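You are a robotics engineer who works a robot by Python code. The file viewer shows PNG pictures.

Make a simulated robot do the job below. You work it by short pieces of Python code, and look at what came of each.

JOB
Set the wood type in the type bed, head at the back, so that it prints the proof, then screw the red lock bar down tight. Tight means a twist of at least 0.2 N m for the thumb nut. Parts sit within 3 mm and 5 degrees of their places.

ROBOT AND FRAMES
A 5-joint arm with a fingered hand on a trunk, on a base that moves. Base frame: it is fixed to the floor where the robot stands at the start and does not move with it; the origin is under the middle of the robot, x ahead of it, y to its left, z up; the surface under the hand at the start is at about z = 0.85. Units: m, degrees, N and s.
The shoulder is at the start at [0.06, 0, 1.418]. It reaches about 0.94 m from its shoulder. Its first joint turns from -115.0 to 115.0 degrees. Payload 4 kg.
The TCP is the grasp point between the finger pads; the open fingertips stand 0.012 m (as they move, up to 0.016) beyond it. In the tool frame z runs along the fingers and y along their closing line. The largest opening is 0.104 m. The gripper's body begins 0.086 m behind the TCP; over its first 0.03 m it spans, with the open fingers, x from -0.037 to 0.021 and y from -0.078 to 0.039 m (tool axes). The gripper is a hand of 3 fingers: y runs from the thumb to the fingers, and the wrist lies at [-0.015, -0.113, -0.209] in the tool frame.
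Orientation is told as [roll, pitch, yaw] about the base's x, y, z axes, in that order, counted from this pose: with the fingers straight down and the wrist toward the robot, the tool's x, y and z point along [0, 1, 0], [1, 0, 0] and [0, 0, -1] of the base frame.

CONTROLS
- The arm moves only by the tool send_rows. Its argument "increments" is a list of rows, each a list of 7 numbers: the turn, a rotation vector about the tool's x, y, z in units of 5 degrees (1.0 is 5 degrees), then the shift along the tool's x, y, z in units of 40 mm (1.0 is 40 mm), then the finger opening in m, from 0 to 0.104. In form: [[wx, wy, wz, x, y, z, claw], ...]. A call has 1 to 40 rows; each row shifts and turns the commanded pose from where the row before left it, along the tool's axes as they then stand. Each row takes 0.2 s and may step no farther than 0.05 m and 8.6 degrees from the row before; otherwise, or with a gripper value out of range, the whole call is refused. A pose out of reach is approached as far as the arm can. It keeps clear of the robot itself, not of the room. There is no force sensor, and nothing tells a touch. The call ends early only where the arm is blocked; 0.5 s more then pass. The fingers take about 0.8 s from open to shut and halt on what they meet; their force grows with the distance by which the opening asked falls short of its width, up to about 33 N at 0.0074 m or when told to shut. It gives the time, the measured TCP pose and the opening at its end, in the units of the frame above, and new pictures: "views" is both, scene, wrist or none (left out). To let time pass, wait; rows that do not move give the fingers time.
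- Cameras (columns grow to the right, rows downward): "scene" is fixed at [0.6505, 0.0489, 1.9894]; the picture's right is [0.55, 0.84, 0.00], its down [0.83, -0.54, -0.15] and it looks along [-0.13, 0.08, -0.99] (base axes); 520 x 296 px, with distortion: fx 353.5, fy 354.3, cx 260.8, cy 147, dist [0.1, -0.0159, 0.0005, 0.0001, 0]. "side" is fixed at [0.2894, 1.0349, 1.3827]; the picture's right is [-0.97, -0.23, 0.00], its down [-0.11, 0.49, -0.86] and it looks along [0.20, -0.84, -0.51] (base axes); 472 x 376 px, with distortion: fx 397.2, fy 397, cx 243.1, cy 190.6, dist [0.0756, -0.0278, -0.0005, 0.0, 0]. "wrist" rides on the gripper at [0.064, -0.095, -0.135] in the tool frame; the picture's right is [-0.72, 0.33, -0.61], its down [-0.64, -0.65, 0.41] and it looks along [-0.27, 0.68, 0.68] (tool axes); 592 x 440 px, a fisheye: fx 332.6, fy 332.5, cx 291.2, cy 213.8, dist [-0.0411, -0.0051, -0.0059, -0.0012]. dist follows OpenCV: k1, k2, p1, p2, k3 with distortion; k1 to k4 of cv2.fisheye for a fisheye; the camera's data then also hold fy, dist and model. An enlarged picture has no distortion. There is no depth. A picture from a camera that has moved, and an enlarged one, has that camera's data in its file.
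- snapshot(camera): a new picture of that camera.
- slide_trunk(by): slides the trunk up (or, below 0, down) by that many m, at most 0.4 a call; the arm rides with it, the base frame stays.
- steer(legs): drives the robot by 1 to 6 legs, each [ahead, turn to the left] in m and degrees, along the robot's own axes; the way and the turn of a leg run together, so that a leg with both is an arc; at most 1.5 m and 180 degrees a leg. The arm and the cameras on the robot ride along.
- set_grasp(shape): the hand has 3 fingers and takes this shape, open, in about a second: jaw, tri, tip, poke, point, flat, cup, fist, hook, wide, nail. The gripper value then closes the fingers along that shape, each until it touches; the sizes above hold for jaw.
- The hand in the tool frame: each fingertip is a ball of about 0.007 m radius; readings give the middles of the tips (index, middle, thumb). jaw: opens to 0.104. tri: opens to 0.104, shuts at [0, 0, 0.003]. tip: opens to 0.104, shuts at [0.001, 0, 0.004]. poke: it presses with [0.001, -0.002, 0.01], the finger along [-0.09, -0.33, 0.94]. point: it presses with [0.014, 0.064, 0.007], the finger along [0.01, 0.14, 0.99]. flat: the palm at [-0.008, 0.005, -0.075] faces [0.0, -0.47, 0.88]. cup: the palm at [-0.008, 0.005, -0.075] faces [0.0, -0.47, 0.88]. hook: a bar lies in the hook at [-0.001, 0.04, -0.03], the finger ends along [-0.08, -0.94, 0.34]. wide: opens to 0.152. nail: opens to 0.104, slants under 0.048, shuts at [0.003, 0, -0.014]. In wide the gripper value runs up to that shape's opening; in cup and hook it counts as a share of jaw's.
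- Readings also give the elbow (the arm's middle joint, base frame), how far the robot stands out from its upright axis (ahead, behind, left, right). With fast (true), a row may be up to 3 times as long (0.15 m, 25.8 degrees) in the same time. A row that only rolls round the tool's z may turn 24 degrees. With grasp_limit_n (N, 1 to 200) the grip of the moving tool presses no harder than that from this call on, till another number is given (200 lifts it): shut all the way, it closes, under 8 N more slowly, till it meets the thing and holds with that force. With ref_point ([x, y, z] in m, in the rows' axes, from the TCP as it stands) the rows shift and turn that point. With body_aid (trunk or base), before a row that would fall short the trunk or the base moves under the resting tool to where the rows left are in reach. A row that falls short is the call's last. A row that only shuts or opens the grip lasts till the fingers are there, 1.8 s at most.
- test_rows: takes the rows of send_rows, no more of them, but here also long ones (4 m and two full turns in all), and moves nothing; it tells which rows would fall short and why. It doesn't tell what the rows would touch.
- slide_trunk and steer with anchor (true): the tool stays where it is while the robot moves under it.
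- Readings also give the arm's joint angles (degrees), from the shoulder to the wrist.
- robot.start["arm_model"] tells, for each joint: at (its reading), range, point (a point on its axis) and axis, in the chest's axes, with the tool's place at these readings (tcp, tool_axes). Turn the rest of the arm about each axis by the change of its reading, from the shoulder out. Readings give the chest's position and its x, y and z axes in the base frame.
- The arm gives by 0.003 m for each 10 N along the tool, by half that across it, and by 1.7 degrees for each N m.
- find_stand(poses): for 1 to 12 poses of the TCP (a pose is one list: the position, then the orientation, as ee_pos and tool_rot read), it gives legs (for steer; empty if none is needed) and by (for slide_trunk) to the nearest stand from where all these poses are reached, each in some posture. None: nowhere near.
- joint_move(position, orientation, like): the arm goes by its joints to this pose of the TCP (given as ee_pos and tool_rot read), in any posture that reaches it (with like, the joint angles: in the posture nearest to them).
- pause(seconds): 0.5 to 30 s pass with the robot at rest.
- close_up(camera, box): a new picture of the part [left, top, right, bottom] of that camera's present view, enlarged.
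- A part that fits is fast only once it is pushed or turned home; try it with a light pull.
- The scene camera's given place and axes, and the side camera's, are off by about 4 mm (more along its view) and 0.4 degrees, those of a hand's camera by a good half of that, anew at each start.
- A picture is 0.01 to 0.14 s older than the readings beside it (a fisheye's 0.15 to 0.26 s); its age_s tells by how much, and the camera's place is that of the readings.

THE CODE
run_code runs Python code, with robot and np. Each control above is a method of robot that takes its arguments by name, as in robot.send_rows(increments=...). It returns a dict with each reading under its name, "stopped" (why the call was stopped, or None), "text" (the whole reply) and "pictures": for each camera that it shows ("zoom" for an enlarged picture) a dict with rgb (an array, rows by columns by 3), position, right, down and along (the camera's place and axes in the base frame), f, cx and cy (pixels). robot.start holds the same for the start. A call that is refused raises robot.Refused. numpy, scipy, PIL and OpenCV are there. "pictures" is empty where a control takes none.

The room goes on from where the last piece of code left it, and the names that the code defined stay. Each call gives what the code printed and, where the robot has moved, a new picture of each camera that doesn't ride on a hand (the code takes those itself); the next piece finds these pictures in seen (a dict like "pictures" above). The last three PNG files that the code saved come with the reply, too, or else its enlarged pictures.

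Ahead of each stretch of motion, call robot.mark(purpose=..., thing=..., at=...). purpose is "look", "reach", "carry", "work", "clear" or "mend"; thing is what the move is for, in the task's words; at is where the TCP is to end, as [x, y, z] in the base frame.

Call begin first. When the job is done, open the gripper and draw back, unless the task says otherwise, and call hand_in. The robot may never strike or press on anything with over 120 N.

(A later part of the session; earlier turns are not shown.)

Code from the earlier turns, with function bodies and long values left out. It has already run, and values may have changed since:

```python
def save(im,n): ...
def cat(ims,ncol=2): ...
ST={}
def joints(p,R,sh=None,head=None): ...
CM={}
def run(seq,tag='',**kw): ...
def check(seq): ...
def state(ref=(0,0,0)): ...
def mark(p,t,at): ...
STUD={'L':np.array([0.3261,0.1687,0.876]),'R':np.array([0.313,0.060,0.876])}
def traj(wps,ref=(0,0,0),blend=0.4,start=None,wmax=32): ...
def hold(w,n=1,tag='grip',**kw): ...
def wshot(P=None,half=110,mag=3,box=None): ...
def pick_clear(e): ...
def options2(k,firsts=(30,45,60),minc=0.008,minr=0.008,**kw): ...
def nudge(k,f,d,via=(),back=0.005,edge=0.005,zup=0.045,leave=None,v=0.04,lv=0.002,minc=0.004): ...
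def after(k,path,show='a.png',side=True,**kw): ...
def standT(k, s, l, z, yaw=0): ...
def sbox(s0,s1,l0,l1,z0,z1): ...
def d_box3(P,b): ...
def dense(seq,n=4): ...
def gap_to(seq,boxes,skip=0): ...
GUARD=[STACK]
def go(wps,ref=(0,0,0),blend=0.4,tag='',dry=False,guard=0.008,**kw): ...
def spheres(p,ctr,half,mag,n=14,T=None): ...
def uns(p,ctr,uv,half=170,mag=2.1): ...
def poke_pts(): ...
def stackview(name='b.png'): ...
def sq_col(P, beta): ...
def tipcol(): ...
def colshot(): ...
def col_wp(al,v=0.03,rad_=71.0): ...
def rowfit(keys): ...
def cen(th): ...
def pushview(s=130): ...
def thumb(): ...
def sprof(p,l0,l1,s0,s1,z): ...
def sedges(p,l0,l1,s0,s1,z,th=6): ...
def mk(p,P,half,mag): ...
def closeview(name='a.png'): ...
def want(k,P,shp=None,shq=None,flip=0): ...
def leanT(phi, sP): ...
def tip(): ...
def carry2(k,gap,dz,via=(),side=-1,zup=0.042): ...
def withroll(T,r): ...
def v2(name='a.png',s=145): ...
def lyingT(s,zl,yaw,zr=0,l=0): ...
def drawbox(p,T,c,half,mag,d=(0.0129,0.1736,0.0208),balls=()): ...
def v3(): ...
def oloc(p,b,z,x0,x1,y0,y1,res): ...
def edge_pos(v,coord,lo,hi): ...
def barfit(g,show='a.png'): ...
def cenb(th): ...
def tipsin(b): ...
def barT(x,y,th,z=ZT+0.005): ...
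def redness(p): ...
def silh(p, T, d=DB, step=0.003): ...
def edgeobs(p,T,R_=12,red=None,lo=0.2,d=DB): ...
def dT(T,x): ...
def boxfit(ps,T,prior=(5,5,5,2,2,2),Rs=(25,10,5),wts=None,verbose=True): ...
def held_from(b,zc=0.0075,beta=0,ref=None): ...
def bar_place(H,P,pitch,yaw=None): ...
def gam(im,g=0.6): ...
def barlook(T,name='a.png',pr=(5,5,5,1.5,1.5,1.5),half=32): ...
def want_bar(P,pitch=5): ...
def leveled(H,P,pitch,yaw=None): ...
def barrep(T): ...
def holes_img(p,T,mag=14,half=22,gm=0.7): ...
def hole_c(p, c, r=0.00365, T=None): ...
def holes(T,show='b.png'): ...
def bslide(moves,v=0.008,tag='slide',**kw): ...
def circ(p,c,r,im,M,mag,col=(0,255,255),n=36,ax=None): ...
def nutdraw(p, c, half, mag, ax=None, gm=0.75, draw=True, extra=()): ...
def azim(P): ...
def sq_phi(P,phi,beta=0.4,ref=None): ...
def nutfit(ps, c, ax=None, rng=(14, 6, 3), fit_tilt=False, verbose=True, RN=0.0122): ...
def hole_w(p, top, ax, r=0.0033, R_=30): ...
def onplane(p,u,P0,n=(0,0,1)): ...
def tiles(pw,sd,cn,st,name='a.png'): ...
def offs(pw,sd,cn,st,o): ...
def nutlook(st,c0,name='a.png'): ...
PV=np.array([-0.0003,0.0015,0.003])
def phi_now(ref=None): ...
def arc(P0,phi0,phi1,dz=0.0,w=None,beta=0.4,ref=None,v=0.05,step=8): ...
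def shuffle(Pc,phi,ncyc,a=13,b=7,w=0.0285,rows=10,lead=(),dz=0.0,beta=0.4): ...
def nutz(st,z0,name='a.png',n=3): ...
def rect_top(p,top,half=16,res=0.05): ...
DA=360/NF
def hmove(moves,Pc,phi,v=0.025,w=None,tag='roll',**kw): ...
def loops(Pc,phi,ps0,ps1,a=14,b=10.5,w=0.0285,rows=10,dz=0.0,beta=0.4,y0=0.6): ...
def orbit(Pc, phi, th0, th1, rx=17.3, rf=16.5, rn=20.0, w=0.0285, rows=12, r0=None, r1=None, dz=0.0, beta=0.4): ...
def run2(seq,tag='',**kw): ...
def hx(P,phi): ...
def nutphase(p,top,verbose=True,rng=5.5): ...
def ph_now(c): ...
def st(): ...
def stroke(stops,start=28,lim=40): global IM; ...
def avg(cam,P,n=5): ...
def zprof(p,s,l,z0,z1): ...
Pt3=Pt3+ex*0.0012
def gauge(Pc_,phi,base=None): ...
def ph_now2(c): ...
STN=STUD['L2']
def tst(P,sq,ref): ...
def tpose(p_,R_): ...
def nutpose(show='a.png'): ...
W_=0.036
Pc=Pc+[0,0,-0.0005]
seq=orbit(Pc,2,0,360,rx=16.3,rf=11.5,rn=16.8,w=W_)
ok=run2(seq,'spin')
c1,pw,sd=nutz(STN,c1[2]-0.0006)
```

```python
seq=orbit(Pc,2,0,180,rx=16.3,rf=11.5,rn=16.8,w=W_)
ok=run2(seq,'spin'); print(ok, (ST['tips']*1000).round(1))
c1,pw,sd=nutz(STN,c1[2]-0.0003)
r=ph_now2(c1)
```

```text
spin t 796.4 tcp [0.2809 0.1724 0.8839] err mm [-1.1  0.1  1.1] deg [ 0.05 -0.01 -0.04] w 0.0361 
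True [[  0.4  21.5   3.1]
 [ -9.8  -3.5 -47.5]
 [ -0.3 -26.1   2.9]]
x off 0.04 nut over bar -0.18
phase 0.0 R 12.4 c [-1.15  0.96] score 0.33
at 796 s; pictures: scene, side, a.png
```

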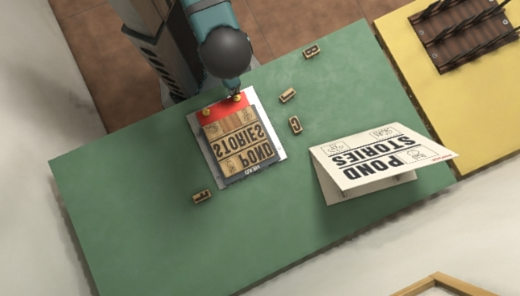

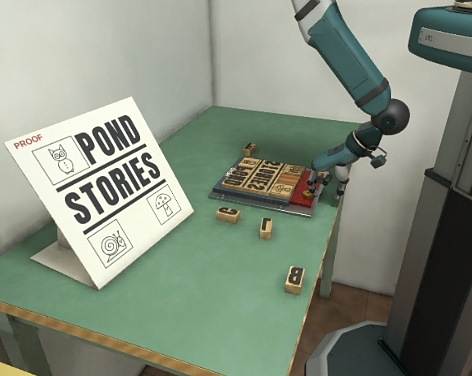

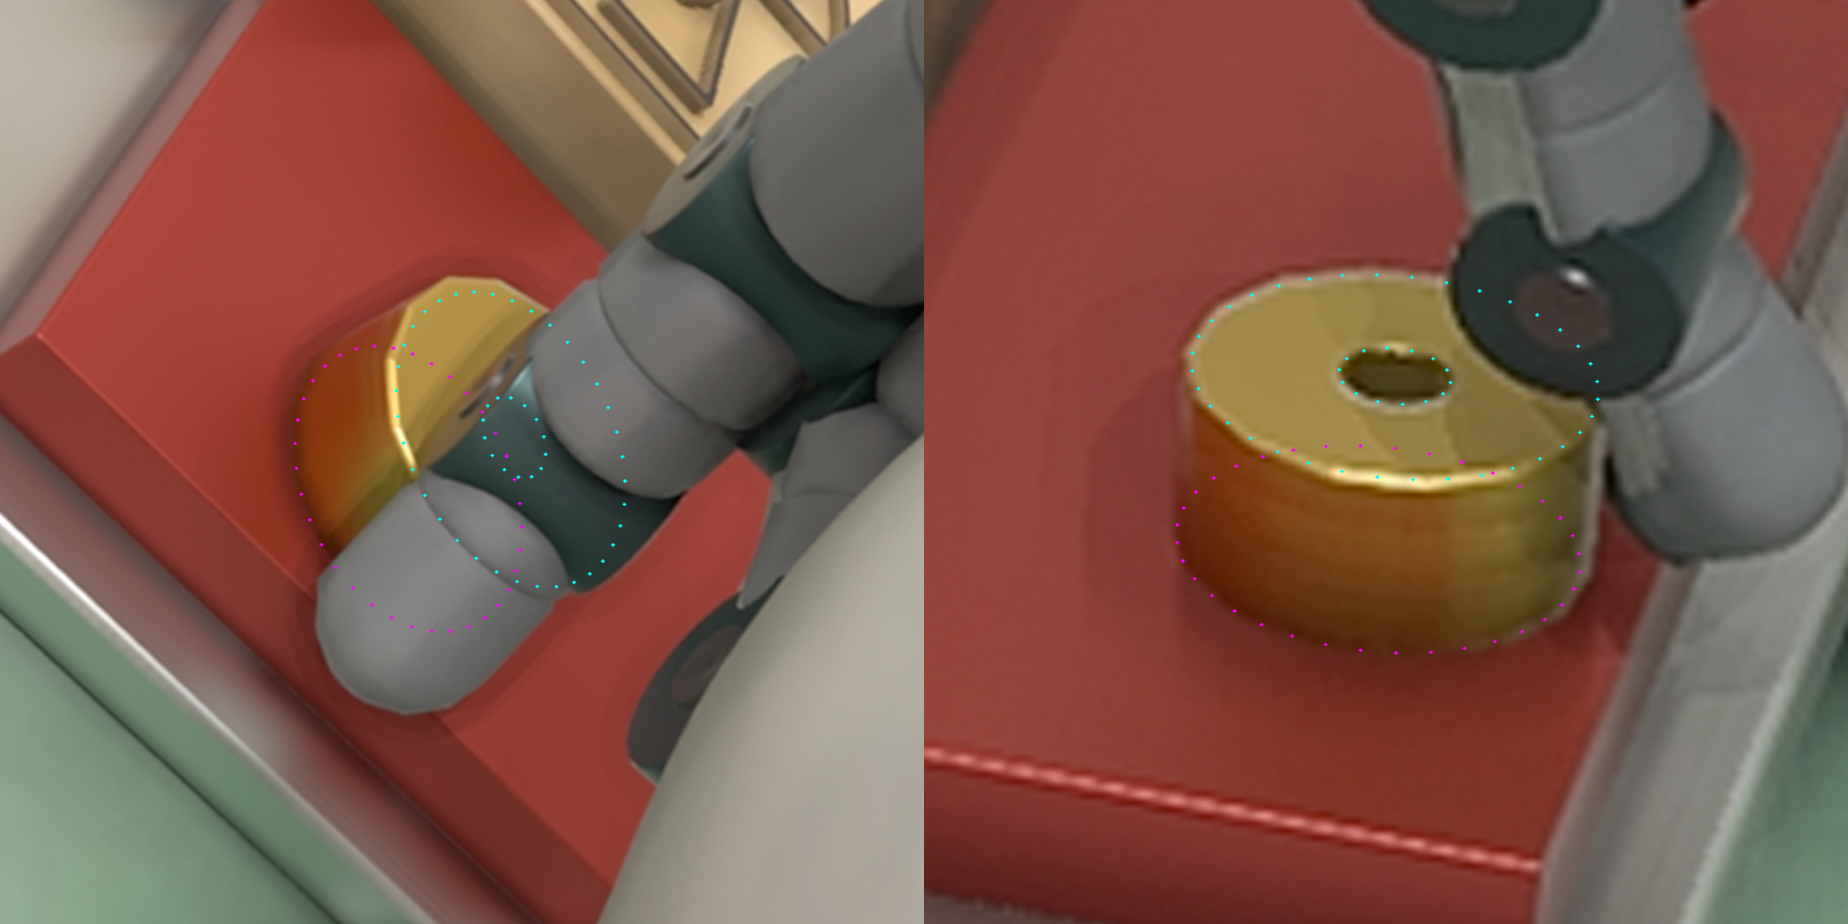

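```python
seq=orbit(Pc,2,180,360,rx=16.3,rf=11.5,rn=16.8,w=W_)
ok=run2(seq,'spin'); print(ok, (ST['tips']*1000).round(1))
c1,pw,sd=nutz(STN,c1[2]-0.0002)
r=ph_now2(c1)
```

```text
spin t 798.1 tcp [0.311  0.1696 0.8823] err mm [ 0.9  0.1 -0.5] deg [ 0.11 -0.01  0.16] w 0.0403 
True [[ -0.2  27.7   4.1]
 [ -9.8  -3.5 -47.5]
 [ -0.3 -26.1   2.9]]
x off -0.21 nut over bar -0.4
phase 16.2 R 12.6 c [-0.77 -1.64] score 0.71
at 798 s; pictures: scene, side, a.png
```

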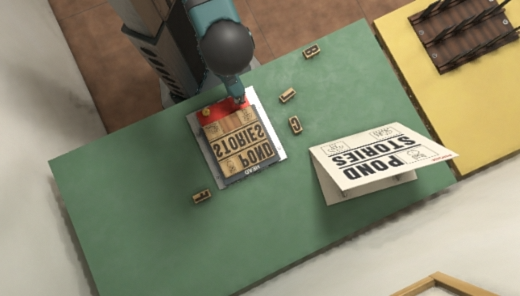

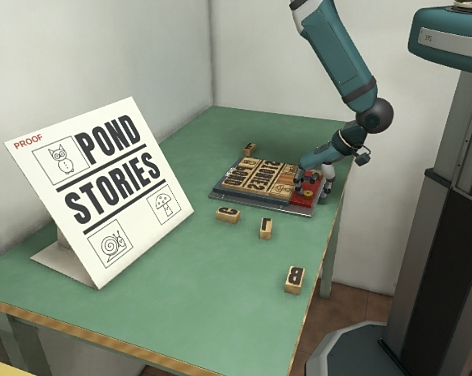

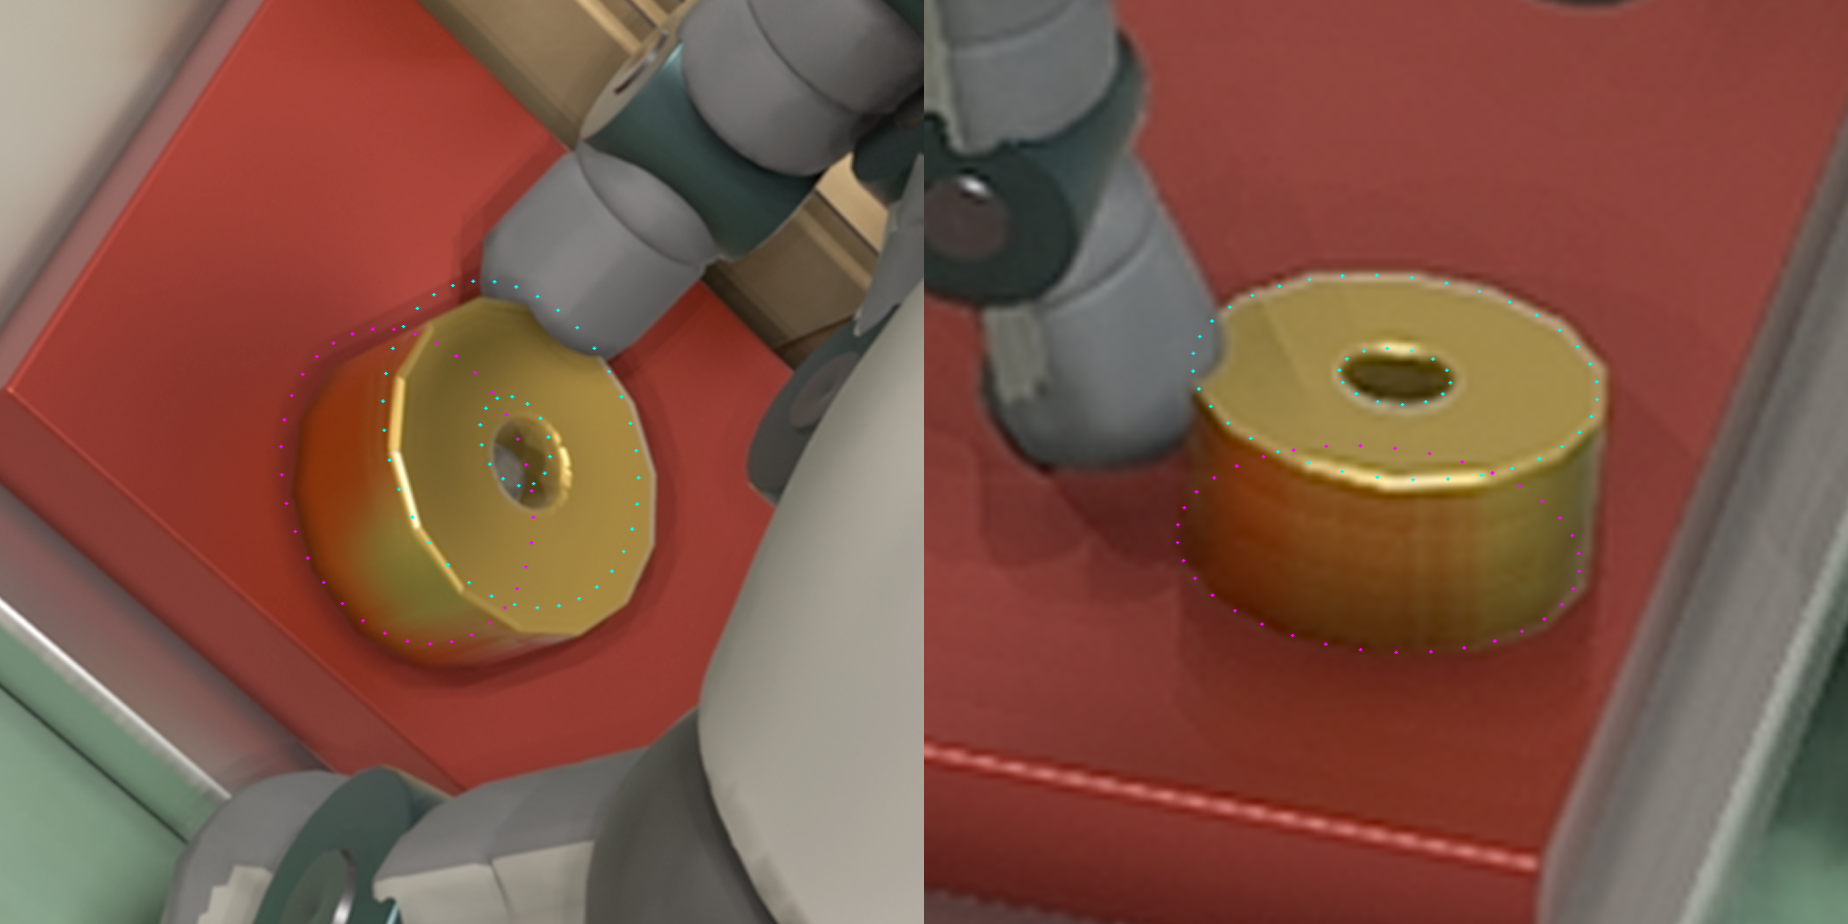

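```python
print(STUD); print('Pt3 right',Pt3, 'state',state(PV))
for k in ['Pl','Pn','Pt','Pt2','Pq']:
    print(k, globals().get(k))
```

```text
{'L': array([0.32246618, 0.16782721, 0.87648903]), 'R': array([0.3087988 , 0.05824902, 0.87648903]), 'L2': array([0.32302443, 0.16761459, 0.87830121]), 'R2': array([0.308605  , 0.0582649 , 0.87855974])}
Pt3 right [0.30694384 0.05878859 0.87802383] state [ 3.11568879e-01  1.68898232e-01  8.79782917e-01  1.43263919e+02
 -5.71353745e+00  3.60000000e-02]
Pl None
Pn [0.49505191 0.34326154 0.86138898]
Pt [0.30718197 0.06023069 0.87902383]
Pt2 [0.30640933 0.05728908 0.87902383]
Pq None
at 798 s; pictures: none, as the robot has not moved
```

```python
PtR=Pt3.copy(); Pt3=np.r_[STN[:2]+[0.0,0.0003],0.8780]
mark('work','left thumb nut',Pt3)
IM=[]
ph=phi_now(); print(ph)
wp=[(Pt3,sq_phi(Pt3,6,0.4,PV),0.036,0.04)]+arc(Pt3,6,28,w=0.036)
seq=traj(wp,PV,0.3,wmax=38); check(seq); run(seq,'swing back'); st()
c1,pw,sd=nutz(STN,c1[2])
save(cat(IM,1),'c.png')
```

```text
2.1446924117342405
swing back t 800.0 tcp [0.3214 0.1695 0.8821] err mm [0.2 0.8 1.4] deg [ 0.06 -0.19 -0.01] w 0.037 
phase 17.0 R 12.49 c [-0.31  1.3 ] score 0.76
   phi 28.0 tips [[0.1, 23.9, 4.6], [-0.3, -26.1, 2.9]] nut (left,fwd) [1.  0.1]
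x off -0.28 nut over bar -0.31
at 800 s; pictures: scene, side, a.png, c.png
```

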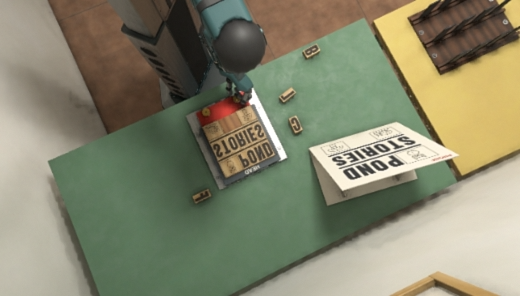

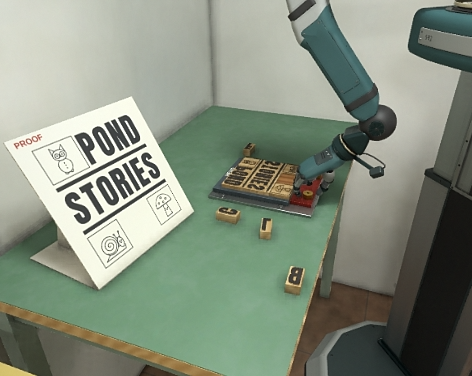

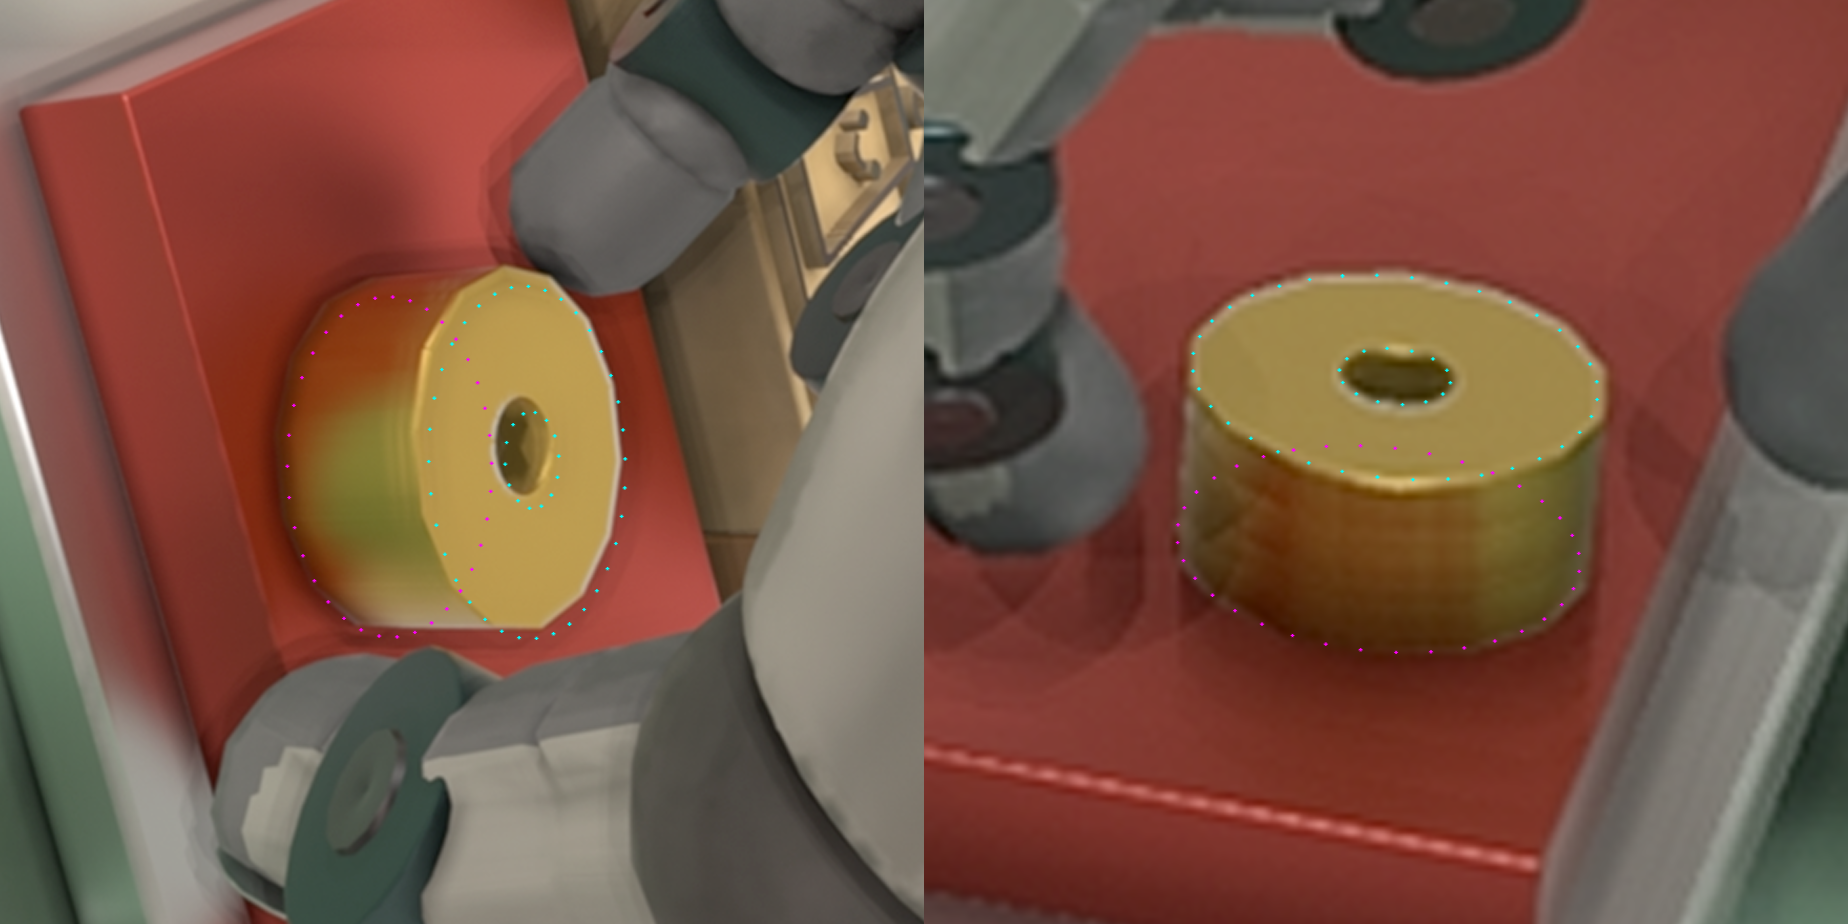

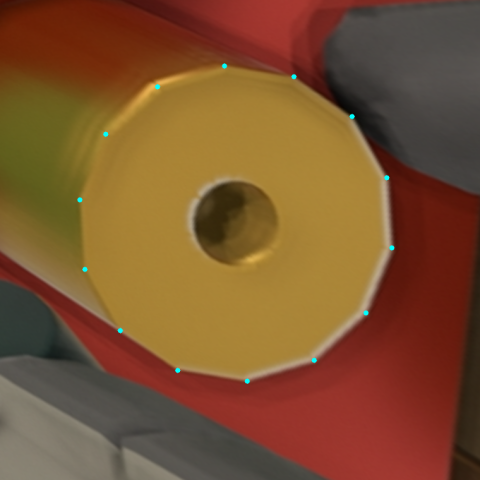

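```python
IM=[]
hold(0.0,2,grasp_limit_n=40); st()
go(arc(Pt3,28,13,step=6),ref=PV,blend=0.2,tag='tighten'); st()
save(cat(IM,2),'c.png')
```

```text
grip t 801.9 tcp [0.3212 0.1701 0.8818] err mm [0.  1.4 1.1] deg [ 0.15 -0.16 -0.01] w 0.0225 
phase 15.8 R 12.66 c [-0.72  0.69] score 0.37
   phi 28.0 tips [[0.8, 17.0, 4.0], [0.2, -15.3, 2.4]] nut (left,fwd) [ 0.6 -0.5]
tighten t 803.2 tcp [0.3216 0.1686 0.8812] err mm [ 0.1 -0.   0.3] deg [ 0.12 -0.09 -0.11] w 0.0204 
phase 16.9 R 12.54 c [-0.15  1.2 ] score 0.44
   phi 13.0 tips [[0.0, 16.5, 3.8], [-1.2, -15.2, 2.8]] nut (left,fwd) [ 0.9 -0.1]
at 803 s; pictures: scene, side, c.png
```

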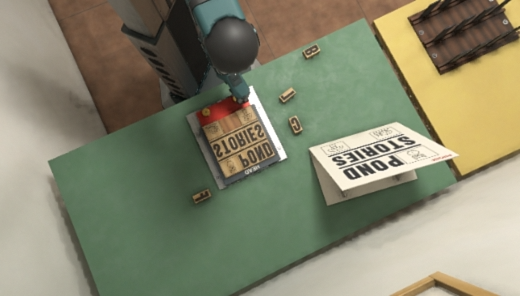

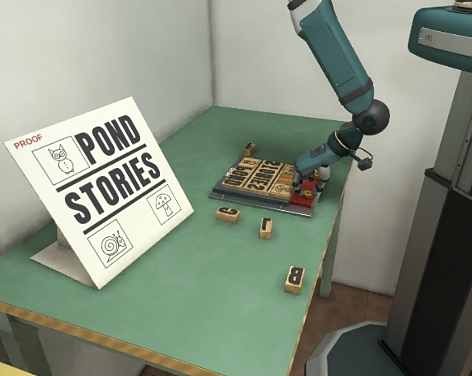

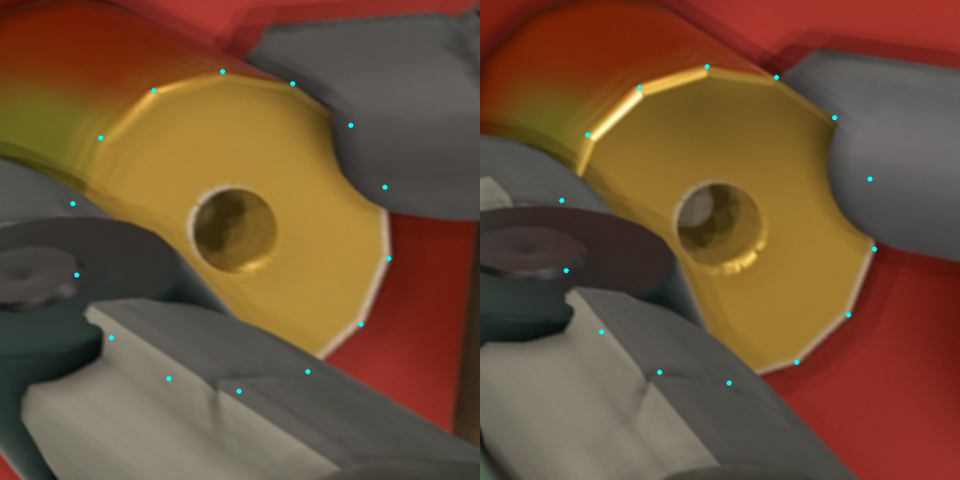

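```python
go(arc(Pt3,13,0,step=6),ref=PV,blend=0.2,tag='tighten'); st()
save(cat(IM,3),'c.png')
```

```text
tighten t 804.5 tcp [0.3218 0.169  0.881 ] err mm [0.2 0.5 0. ] deg [ 0.04 -0.21  0.29] w 0.0198 
phase 5.7 R 12.63 c [ 0.1  -1.39] score 0.41
   phi -0.0 tips [[0.6, 15.8, 3.8], [-1.2, -15.2, 2.8]] nut (left,fwd) [-1.7  0.3]
at 804 s; pictures: scene, side, c.png
```

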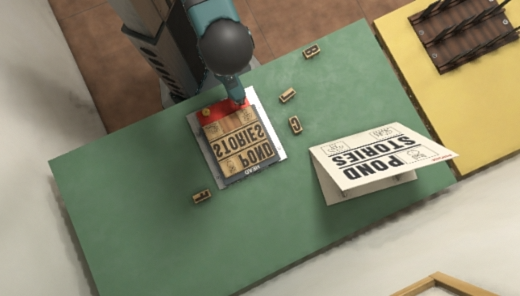

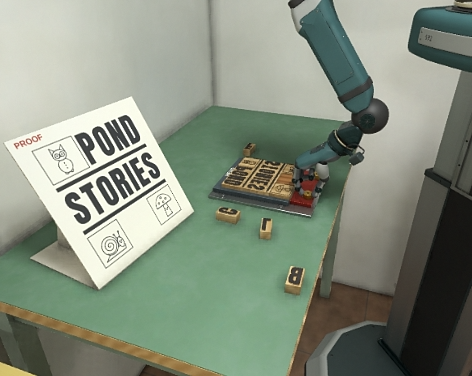

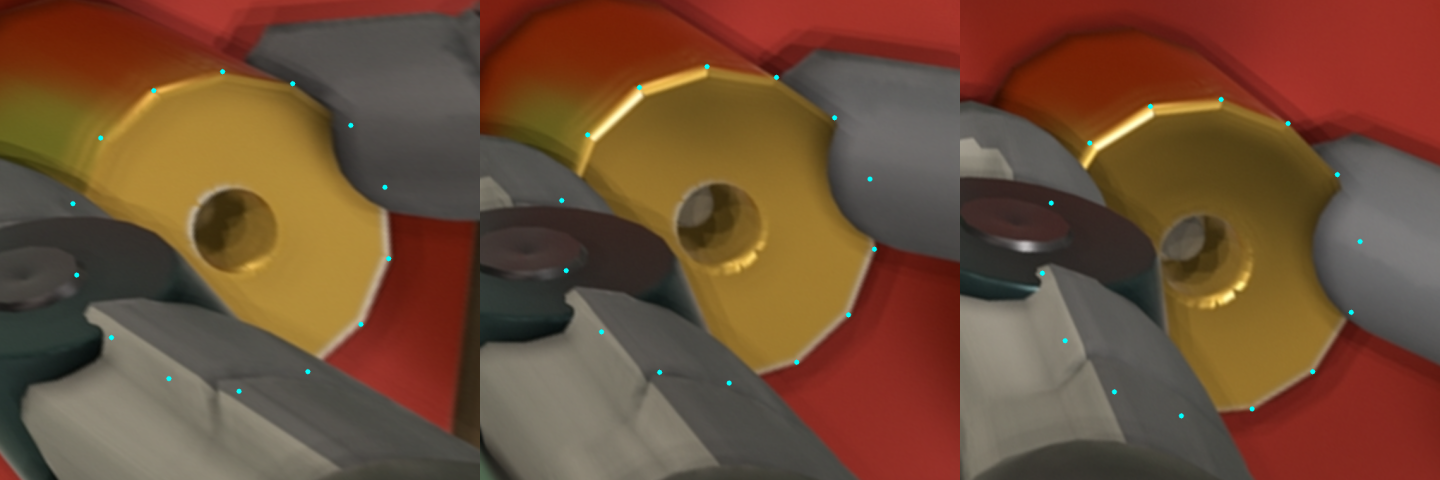

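```python
go(arc(Pt3,0,-15,step=6),ref=PV,blend=0.2,tag='tighten'); st()
save(cat(IM,4),'c.png')
```

```text
tighten t 806.2 tcp [0.323  0.1694 0.8815] err mm [1.4 1.  0.5] deg [0.1  0.07 0.19] w 0.0191 
phase 21.5 R 12.63 c [-0.05 -1.87] score 0.41
   phi -15.0 tips [[0.9, 15.8, 3.3], [-2.2, -14.3, 2.7]] nut (left,fwd) [-2.   0.8]
at 806 s; pictures: scene, side, c.png
```

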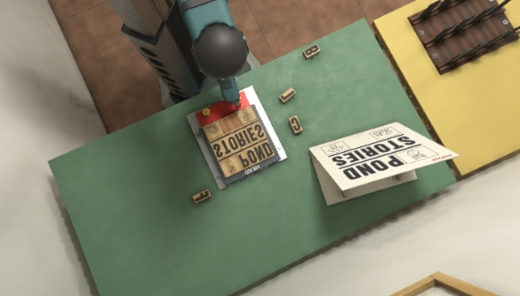

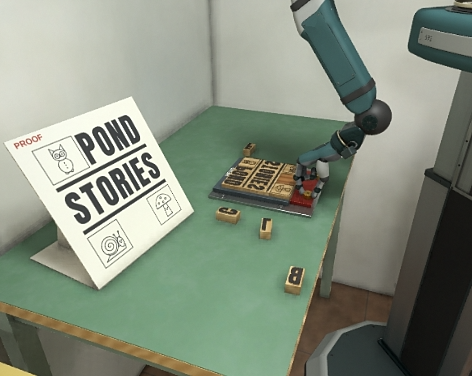

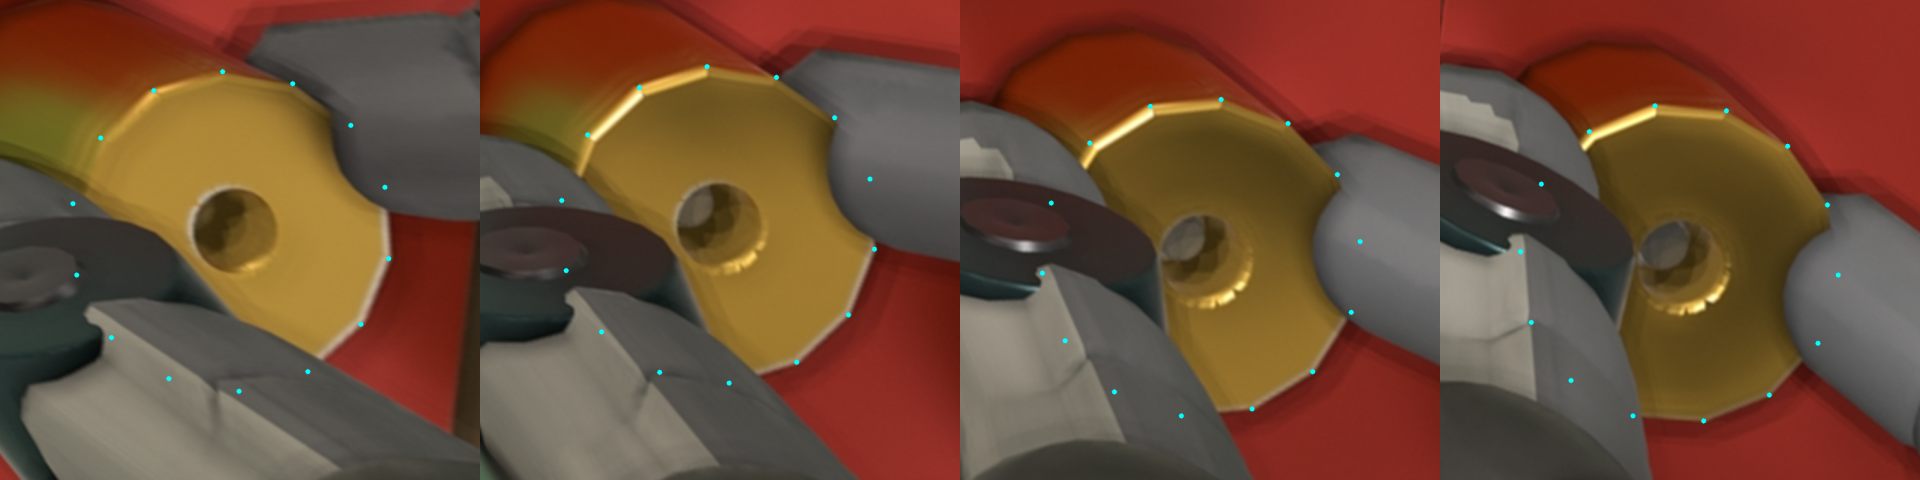

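```python
IM=[IM[-1]]
go(arc(Pt3,-15,-29,step=6),ref=PV,blend=0.2,tag='tighten'); st()
save(cat(IM,2),'c.png')
```

```text
tighten t 807.5 tcp [0.3227 0.1692 0.8814] err mm [1.3 0.9 0.4] deg [-0.14 -0.15  0.29] w 0.0191 
phase 11.1 R 12.57 c [-0.24 -1.88] score 0.41
   phi -29.0 tips [[0.7, 17.3, 2.7], [-2.2, -14.3, 2.7]] nut (left,fwd) [-1.9  1.1]
at 808 s; pictures: scene, side, c.png
```

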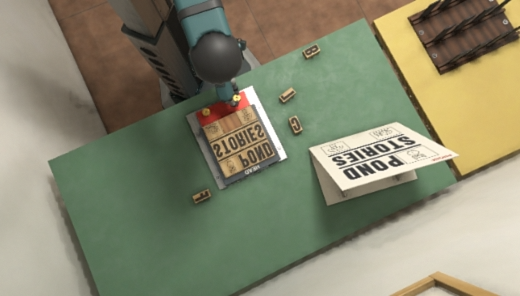

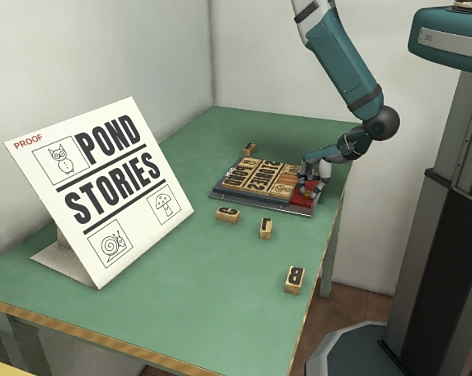

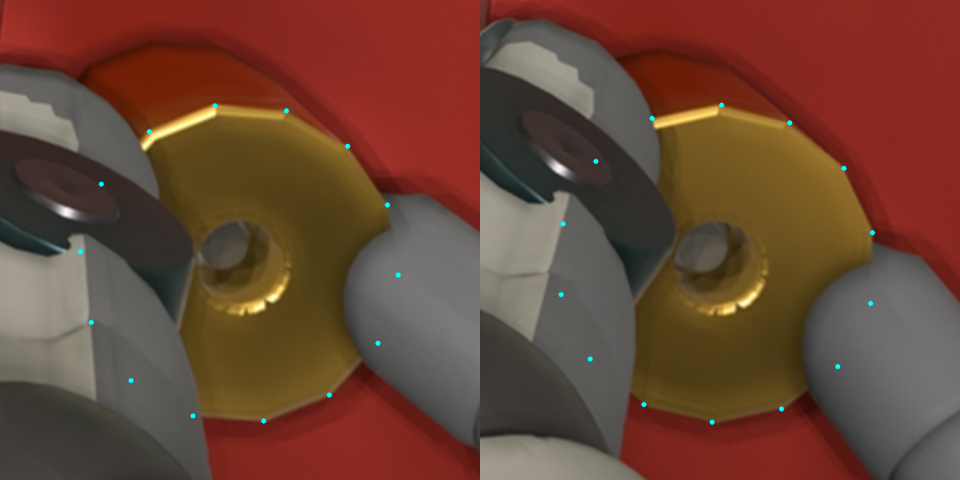

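```python
def st2():
    r=ph_now(c1); IM.append(r[2]); ph=phi_now(); ex,ey=hx(Pt3,ph); d=r[1]-state(PV)[:3]
    print('   phi',round(ph,1),'tips',(ST['tips'][[0,2]]*1000).round(1).tolist(),'nut (left,fwd)',np.round([d@ex*1000,d@ey*1000],1)); return r[0],-ST['tips'][2][0]*1000
def stroke2(stops,start=28,lim=40):
    global IM; IM=[]
    ph=phi_now(); seq=[(CM['p'],CM['R'],0.035)]*2+traj(arc(Pt3,ph,start,w=0.035),PV,0.3,wmax=38); check(seq); run(seq,'swing back'); p0,_=st2()
    hold(0.0,2,grasp_limit_n=lim); a=start; tot=0
    for i,b_ in enumerate(stops):
        go(arc(Pt3,a,b_,step=6),ref=PV,blend=0.2,tag='tighten'); p,lag=st2(); d=(p0-p+4)%DA-4; tot+=d; print('   turned',round(d,1),'total',round(tot,1),'lag',round(lag,1)); a=b_; p0=p
        if lag>3 or (i>0 and d<3): print('stall'); break
    save(cat(IM,3),'c.png')
stroke2([11,-3,-16,-29])
```

```text
swing back t 811.1 tcp [0.3208 0.1688 0.8811] err mm [-0.4  0.1  0.4] deg [-0.08  0.18  0.09] w 0.0365 
phase 14.3 R 12.53 c [-0.98  1.72] score 0.75
   phi 28.0 tips [[0.0, 24.9, 4.9], [0.3, -26.5, 2.8]] nut (left,fwd) [ 1.7 -0.4]
grip t 813.0 tcp [0.3209 0.1687 0.8807] err mm [-0.3 -0.   0. ] deg [ 0.08  0.03 -0.01] w 0.0174 
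tighten t 814.5 tcp [0.3218 0.1699 0.8806] err mm [ 0.3  1.3 -0.3] deg [ 0.07 -0.2   0.29] w 0.0169 
phase 12.3 R 12.64 c [ 0.72 -1.09] score 0.41
   phi 11.0 tips [[0.9, 16.3, 3.5], [-4.7, -14.3, 2.4]] nut (left,fwd) [-1.4  0.6]
   turned 2.0 total 2.0 lag 4.7
stall
at 814 s; pictures: scene, side, c.png
```

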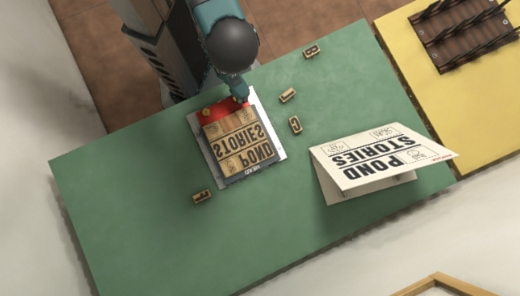

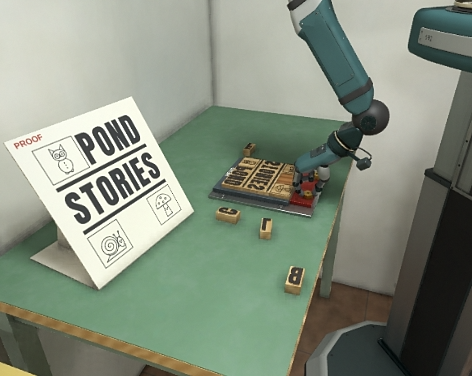

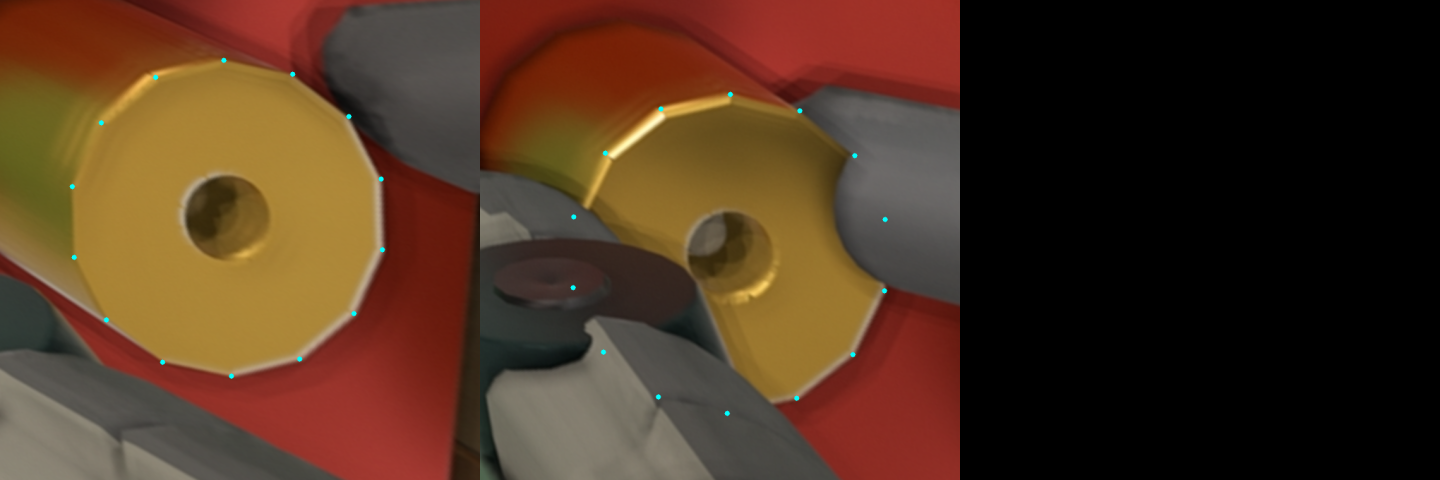

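```python
Pd=Pt3.copy(); PH=11; IM=[]
mark('work','left thumb nut',Pd)
hold(0.036,2,grasp_limit_n=60)
hmove([(5,-2)],Pd,PH,w=0.036); base=gauge(Pd,PH); print((ST['tips'][[0,2]]*1000).round(1).tolist())
hmove([(5,-17)],Pd,PH,w=0.036); gauge(Pd,PH,base)
save(cat(IM,2),'c.png')
```

```text
grip t 815.8 tcp [0.3215 0.1678 0.8815] err mm [-0.  -0.8  0.6] deg [-0.05  0.1   0.19] w 0.0382 
roll t 816.7 tcp [0.3182 0.1723 0.8815] err mm [-1.  -1.1  0.6] deg [-0.18  0.19 -0.01] w 0.0375 
phase 12.9 R 12.55 c [-1.32  0.43] score 0.8
   give (left,fwd) [-1.5 -0.6] index from axis [ 4.1 21.1] finger y 25.2
[[0.4, 25.2, 5.1], [0.1, -26.4, 3.0]]
roll t 818.2 tcp [0.3071 0.1732 0.8832] err mm [2.9 0.6 2.3] deg [-0.03 -0.3  -0.21] w 0.0376 
phase 13.4 R 12.43 c [-1.24  1.82] score 0.69
   give (left,fwd) [-1.4  3.2] index from axis [ 3.6 15.3] finger y 30.6 F [ 1. 25.] alpha -13 torque -0.06
at 818 s; pictures: scene, side, c.png
```

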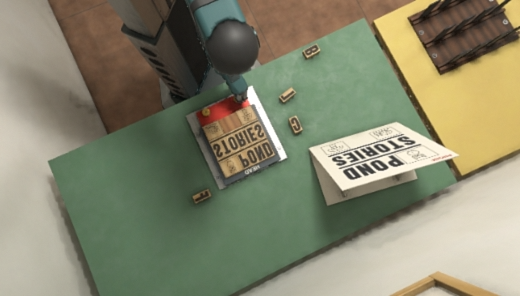

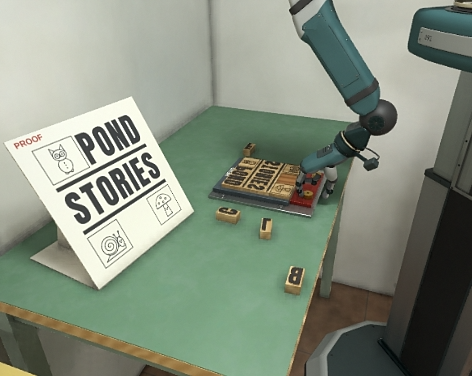

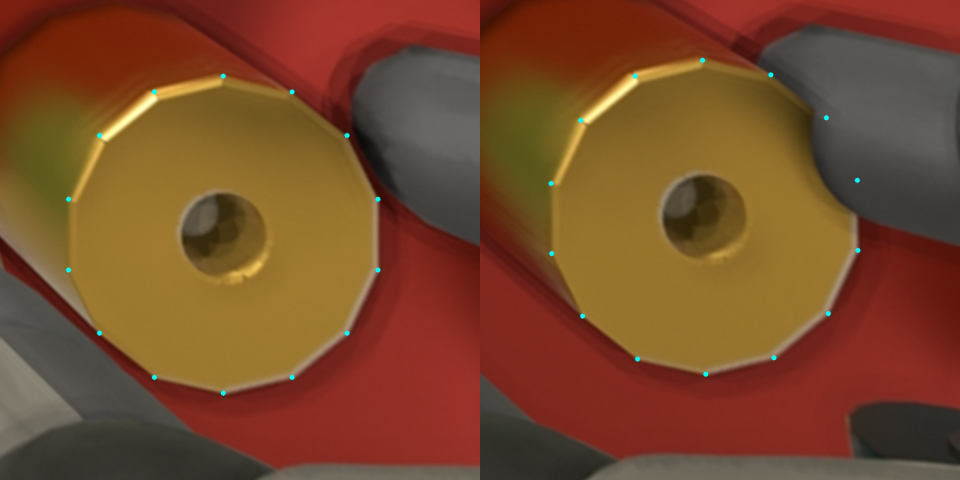

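```python
IM=[IM[-1]]
hmove([(-1,-19.5)],Pd,PH,w=0.036); gauge(Pd,PH,base); print((ST['tips'][[0,2]]*1000).round(1).tolist())
hmove([(-6,-20)],Pd,PH,w=0.036); gauge(Pd,PH,base); print((ST['tips'][[0,2]]*1000).round(1).tolist())
save(cat(IM,3),'c.png')
```

```text
roll t 819.3 tcp [0.3083 0.1699 0.8823] err mm [6.2 3.4 1.4] deg [-0.07 -0.51  0.59] w 0.0407 
phase 13.1 R 12.41 c [-0.83  1.44] score 0.67
   give (left,fwd) [1.6 6.3] index from axis [ 0.8 15.8] finger y 30.4 F [21. 46.] alpha -3 torque 0.23
[[-0.3, 30.4, 3.7], [0.1, -26.4, 3.0]]
roll t 820.2 tcp [0.31   0.1657 0.8817] err mm [8.1 4.2 0.8] deg [ 0.08 -0.6   0.69] w 0.0397 
phase 12.9 R 12.39 c [-1.01  1.18] score 0.67
   give (left,fwd) [2.5 8.5] index from axis [-3.8 17.2] finger y 30.2 F [27. 61.] alpha 12 torque 0.48
[[-0.7, 30.2, 4.1], [0.1, -26.4, 3.0]]
at 820 s; pictures: scene, side, c.png
```

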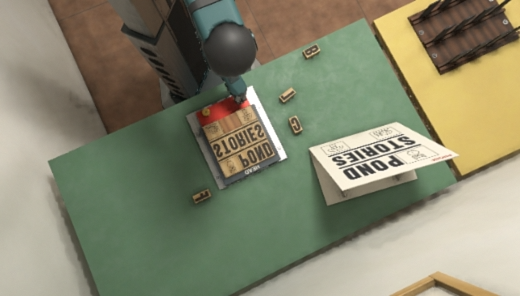

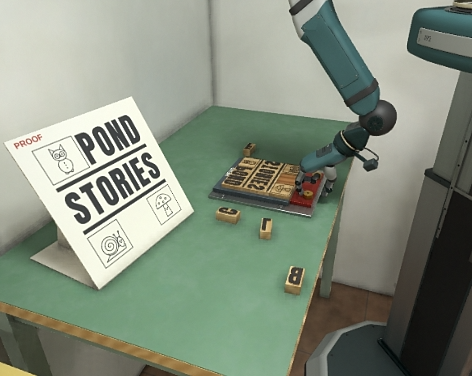

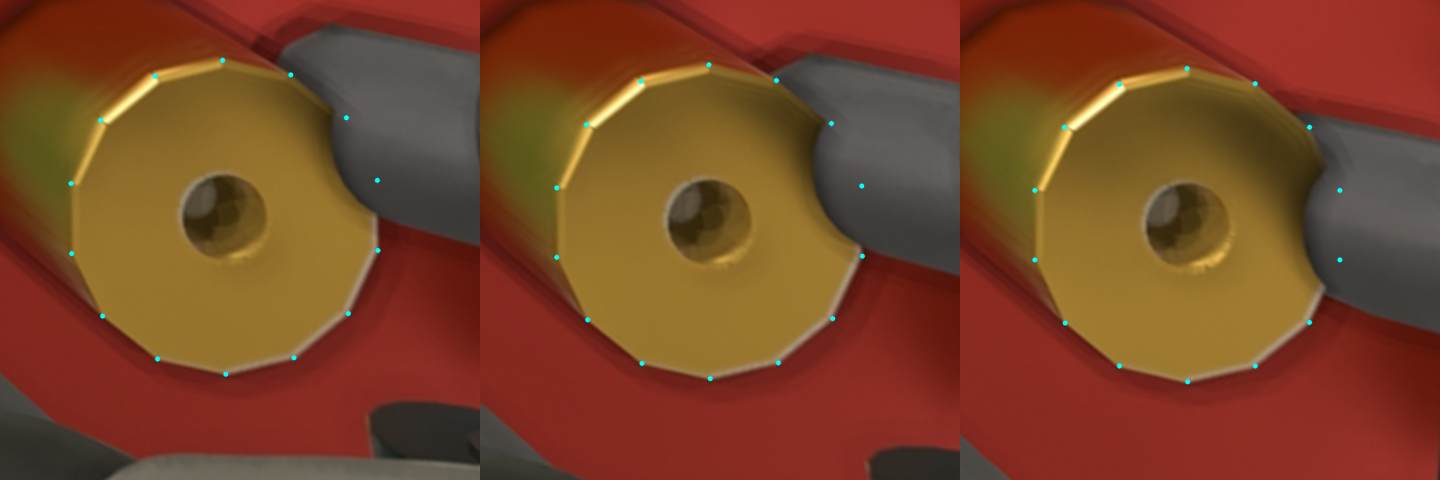

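```python
ex,ey=hx(Pd,PH); P1=Pd+(ex*-9+ey*-2)/1000; P2=P1+[-0.002,0,0.045]
for P3 in [np.array([0.29,0.24,1.03]),np.array([0.31,0.22,1.02]),np.array([0.30,0.20,1.00])]:
    wps=[(P1,sq_phi(P1,PH,0.4,PV),0.038,0.04),(P2,sq_phi(P2,PH,0.4,PV),0.038,0.08),(P3,sq_phi(P3,0,0.4,PV),0.104,0.15)]
    seq=traj(wps,PV,0.3)
    try:
        print(P3,len(seq),check(seq))
    except Exception as e: print(P3,'ERR',e)
print(GUARD)
for s_ in seq[:10]: print(((s_[0]+s_[1]@PV-Pd)*1000).round(1),s_[2])
```

```text
[0.29 0.24 1.03] ERR (array([ 29.41929478,  57.67617011, 132.07992837, -77.0792836 ,
       -17.18592259]), array([ 45.35450449,  86.31643082, 157.80173603, -72.13427922,
        -3.67795221]), np.False_)
[0.31 0.22 1.02] ERR (array([ 34.19726842,  57.81379645, 132.10902664, -77.06131385,
       -17.17508701]), array([ 45.35677075,  86.30657114, 154.47305048, -68.93686579,
        -3.46423777]), np.False_)
[0.3 0.2 1. ] ERR (array([ 38.70456176,  63.87118584, 132.12730105, -77.05092251,
       -17.16882085]), array([ 45.35808177,  86.30087161, 152.87816158, -73.40290587,
        -3.58486465]), np.False_)
[]
[-17.1  -7.4  -0. ] 0.038
[-10.4  -8.1  -0. ] 0.038
[-3.8 -8.9  2. ] 0.038
[-2.  -9.1 12.7] 0.038
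[-2.7 -9.1 28.1] 0.038
[-4.3 -7.  44.8] 0.038
[-9.1  2.7 67.1] 0.104
[-15.4  16.   91.9] 0.104
[-21.   27.7 113.9] 0.104
[-23.   32.1 122. ] 0.104
at 820 s; pictures: none, as the robot has not moved
```

```python
for P3 in [np.array(p) for p in [(0.32,0.17,0.96),(0.33,0.25,0.96),(0.35,0.30,0.98),(0.33,0.36,0.98),(0.36,0.36,1.0),(0.30,0.40,0.98),(0.34,0.42,1.0),(0.38,0.2,1.0)]]:
    wps=[(P1,sq_phi(P1,PH,0.4,PV),0.038,0.04),(P2,sq_phi(P2,PH,0.4,PV),0.038,0.08),(P3,sq_phi(P3,0,0.4,PV),0.104,0.15)]
    seq=traj(wps,PV,0.3); J=np.array([joints(p,R) for p,R,w in seq]); print(P3,len(seq),J.max(0).round(0),J.min(0).round(0))
print(ST.keys())
```

```text
[0.32 0.17 0.96] 9 [ 45.  86. 145. -71.  -3.] [ 45.  70. 132. -77. -17.]
[0.33 0.25 0.96] 10 [ 45.  86. 144. -69.  -3.] [ 28.  69. 132. -77. -17.]
[0.35 0.3  0.98] 12 [ 45.  86. 143. -61.  -3.] [ 20.  62. 132. -77. -17.]
[0.33 0.36 0.98] 14 [ 45.  86. 143. -60.  -3.] [  8.  61. 132. -77. -17.]
[0.36 0.36 1.  ] 14 [ 45.  86. 143. -53.  -3.] [ 10.  56. 132. -77. -17.]
[0.3  0.4  0.98] 15 [ 45.  86. 144. -61.  -3.] [ -1.  62. 132. -77. -17.]
[0.34 0.42 1.  ] 16 [ 45.  86. 143. -51.  -3.] [  0.  55. 132. -77. -17.]
[0.38 0.2  1.  ] 11 [ 45.  86. 143. -56.  -3.] [ 38.  57. 132. -77. -17.]
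dict_keys(['r', 'p', 'R', 'w', 'q', 'head', 'chest', 'sh', 'tips', 't', 'sh_r', 'head_r', 'sw', 'pcam', 'pickT'])
at 820 s; pictures: none, as the robot has not moved
```

```python
P3=np.array([0.322,0.162,0.96])
mark('clear','left thumb nut',P3+[0,0,0.14])
wps=[(P1,sq_phi(P1,PH,0.4,PV),0.038,0.04),(P2,sq_phi(P2,PH,0.4,PV),0.038,0.08),(P3,sq_phi(P3,PH,0.4,PV),0.104,0.12)]
seq=traj(wps,PV,0.3); check(seq)
for s_ in seq: print(((s_[0]+s_[1]@PV-Pd)*1000).round(1),s_[2])
run(seq,'draw back',grasp_limit_n=200)
cR=np.r_[STUD['R2'][:2],c1[2]]
pwL=wshot(c1+[0,0,0.008],half=40,mag=5); pwR=wshot(cR+[0,0,0.008],half=40,mag=5)
rL=nutphase(pwL,c1+[0,0,0.012]); rR=nutphase(pwR,cR+[0,0,0.012])
save(cat([rL[2],rR[2]],2),'c.png')
r=robot.slide_trunk(by=0.14); print(r['text'])
```

```text
[-17.4  -7.4  -0. ] 0.038
[-11.2  -8.1  -0. ] 0.038
[-4.6 -8.8  1.1] 0.038
[-2.  -9.1  9.6] 0.038
[-2.5 -9.1 23.9] 0.038
[-3.1 -9.  38.7] 0.038
[-2.6 -8.  56.9] 0.104
[-1.5 -6.5 75.3] 0.104
[-1.  -5.9 82. ] 0.104
draw back t 822.9 tcp [0.321  0.1626 0.9568] err mm [ 0.5 -0.1 -6.1] deg [0.05 0.   0.02] w 0.1038 
phase 13.0 R 12.92 c [ 3.82 -2.02] score 0.81
phase 2.5 R 12.97 c [ 3.33 -5.42] score 0.55
time_s: 824.4
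ee_pos: [0.3211, 0.1629, 1.0298]
tool_rot: [-9.1, 0.4, 2.1]
width: 0.1038
shape: tip
fingertips: [[-0.0005, 0.0586, 0.002], [-0.009, -0.0042, -0.0471], [-0.0004, -0.0591, 0.0015]]
joint angles: [44.7, 71.2, 0.0, 143.5, 0.0, -72.3, -15.0]
elbow: [0.3764, 0.1503, 1.5518]
out of reach, approached as far as the arm can: row 1
trunk travel left (down, up): [-0.99, 0.0]
robot x, y, heading: [-0.0015, 0.1728, 34.9]
stands out: [0.379, 0.286, 0.326, 0.326]
chest position: [-0.0007, 0.1704, 1.4775]
chest axes: [[0.8204, 0.5717, -0.0001], [-0.5717, 0.8204, 0.0], [0.0001, 0.0001, 1.0]]
at 824 s; pictures: scene, side, c.png
```

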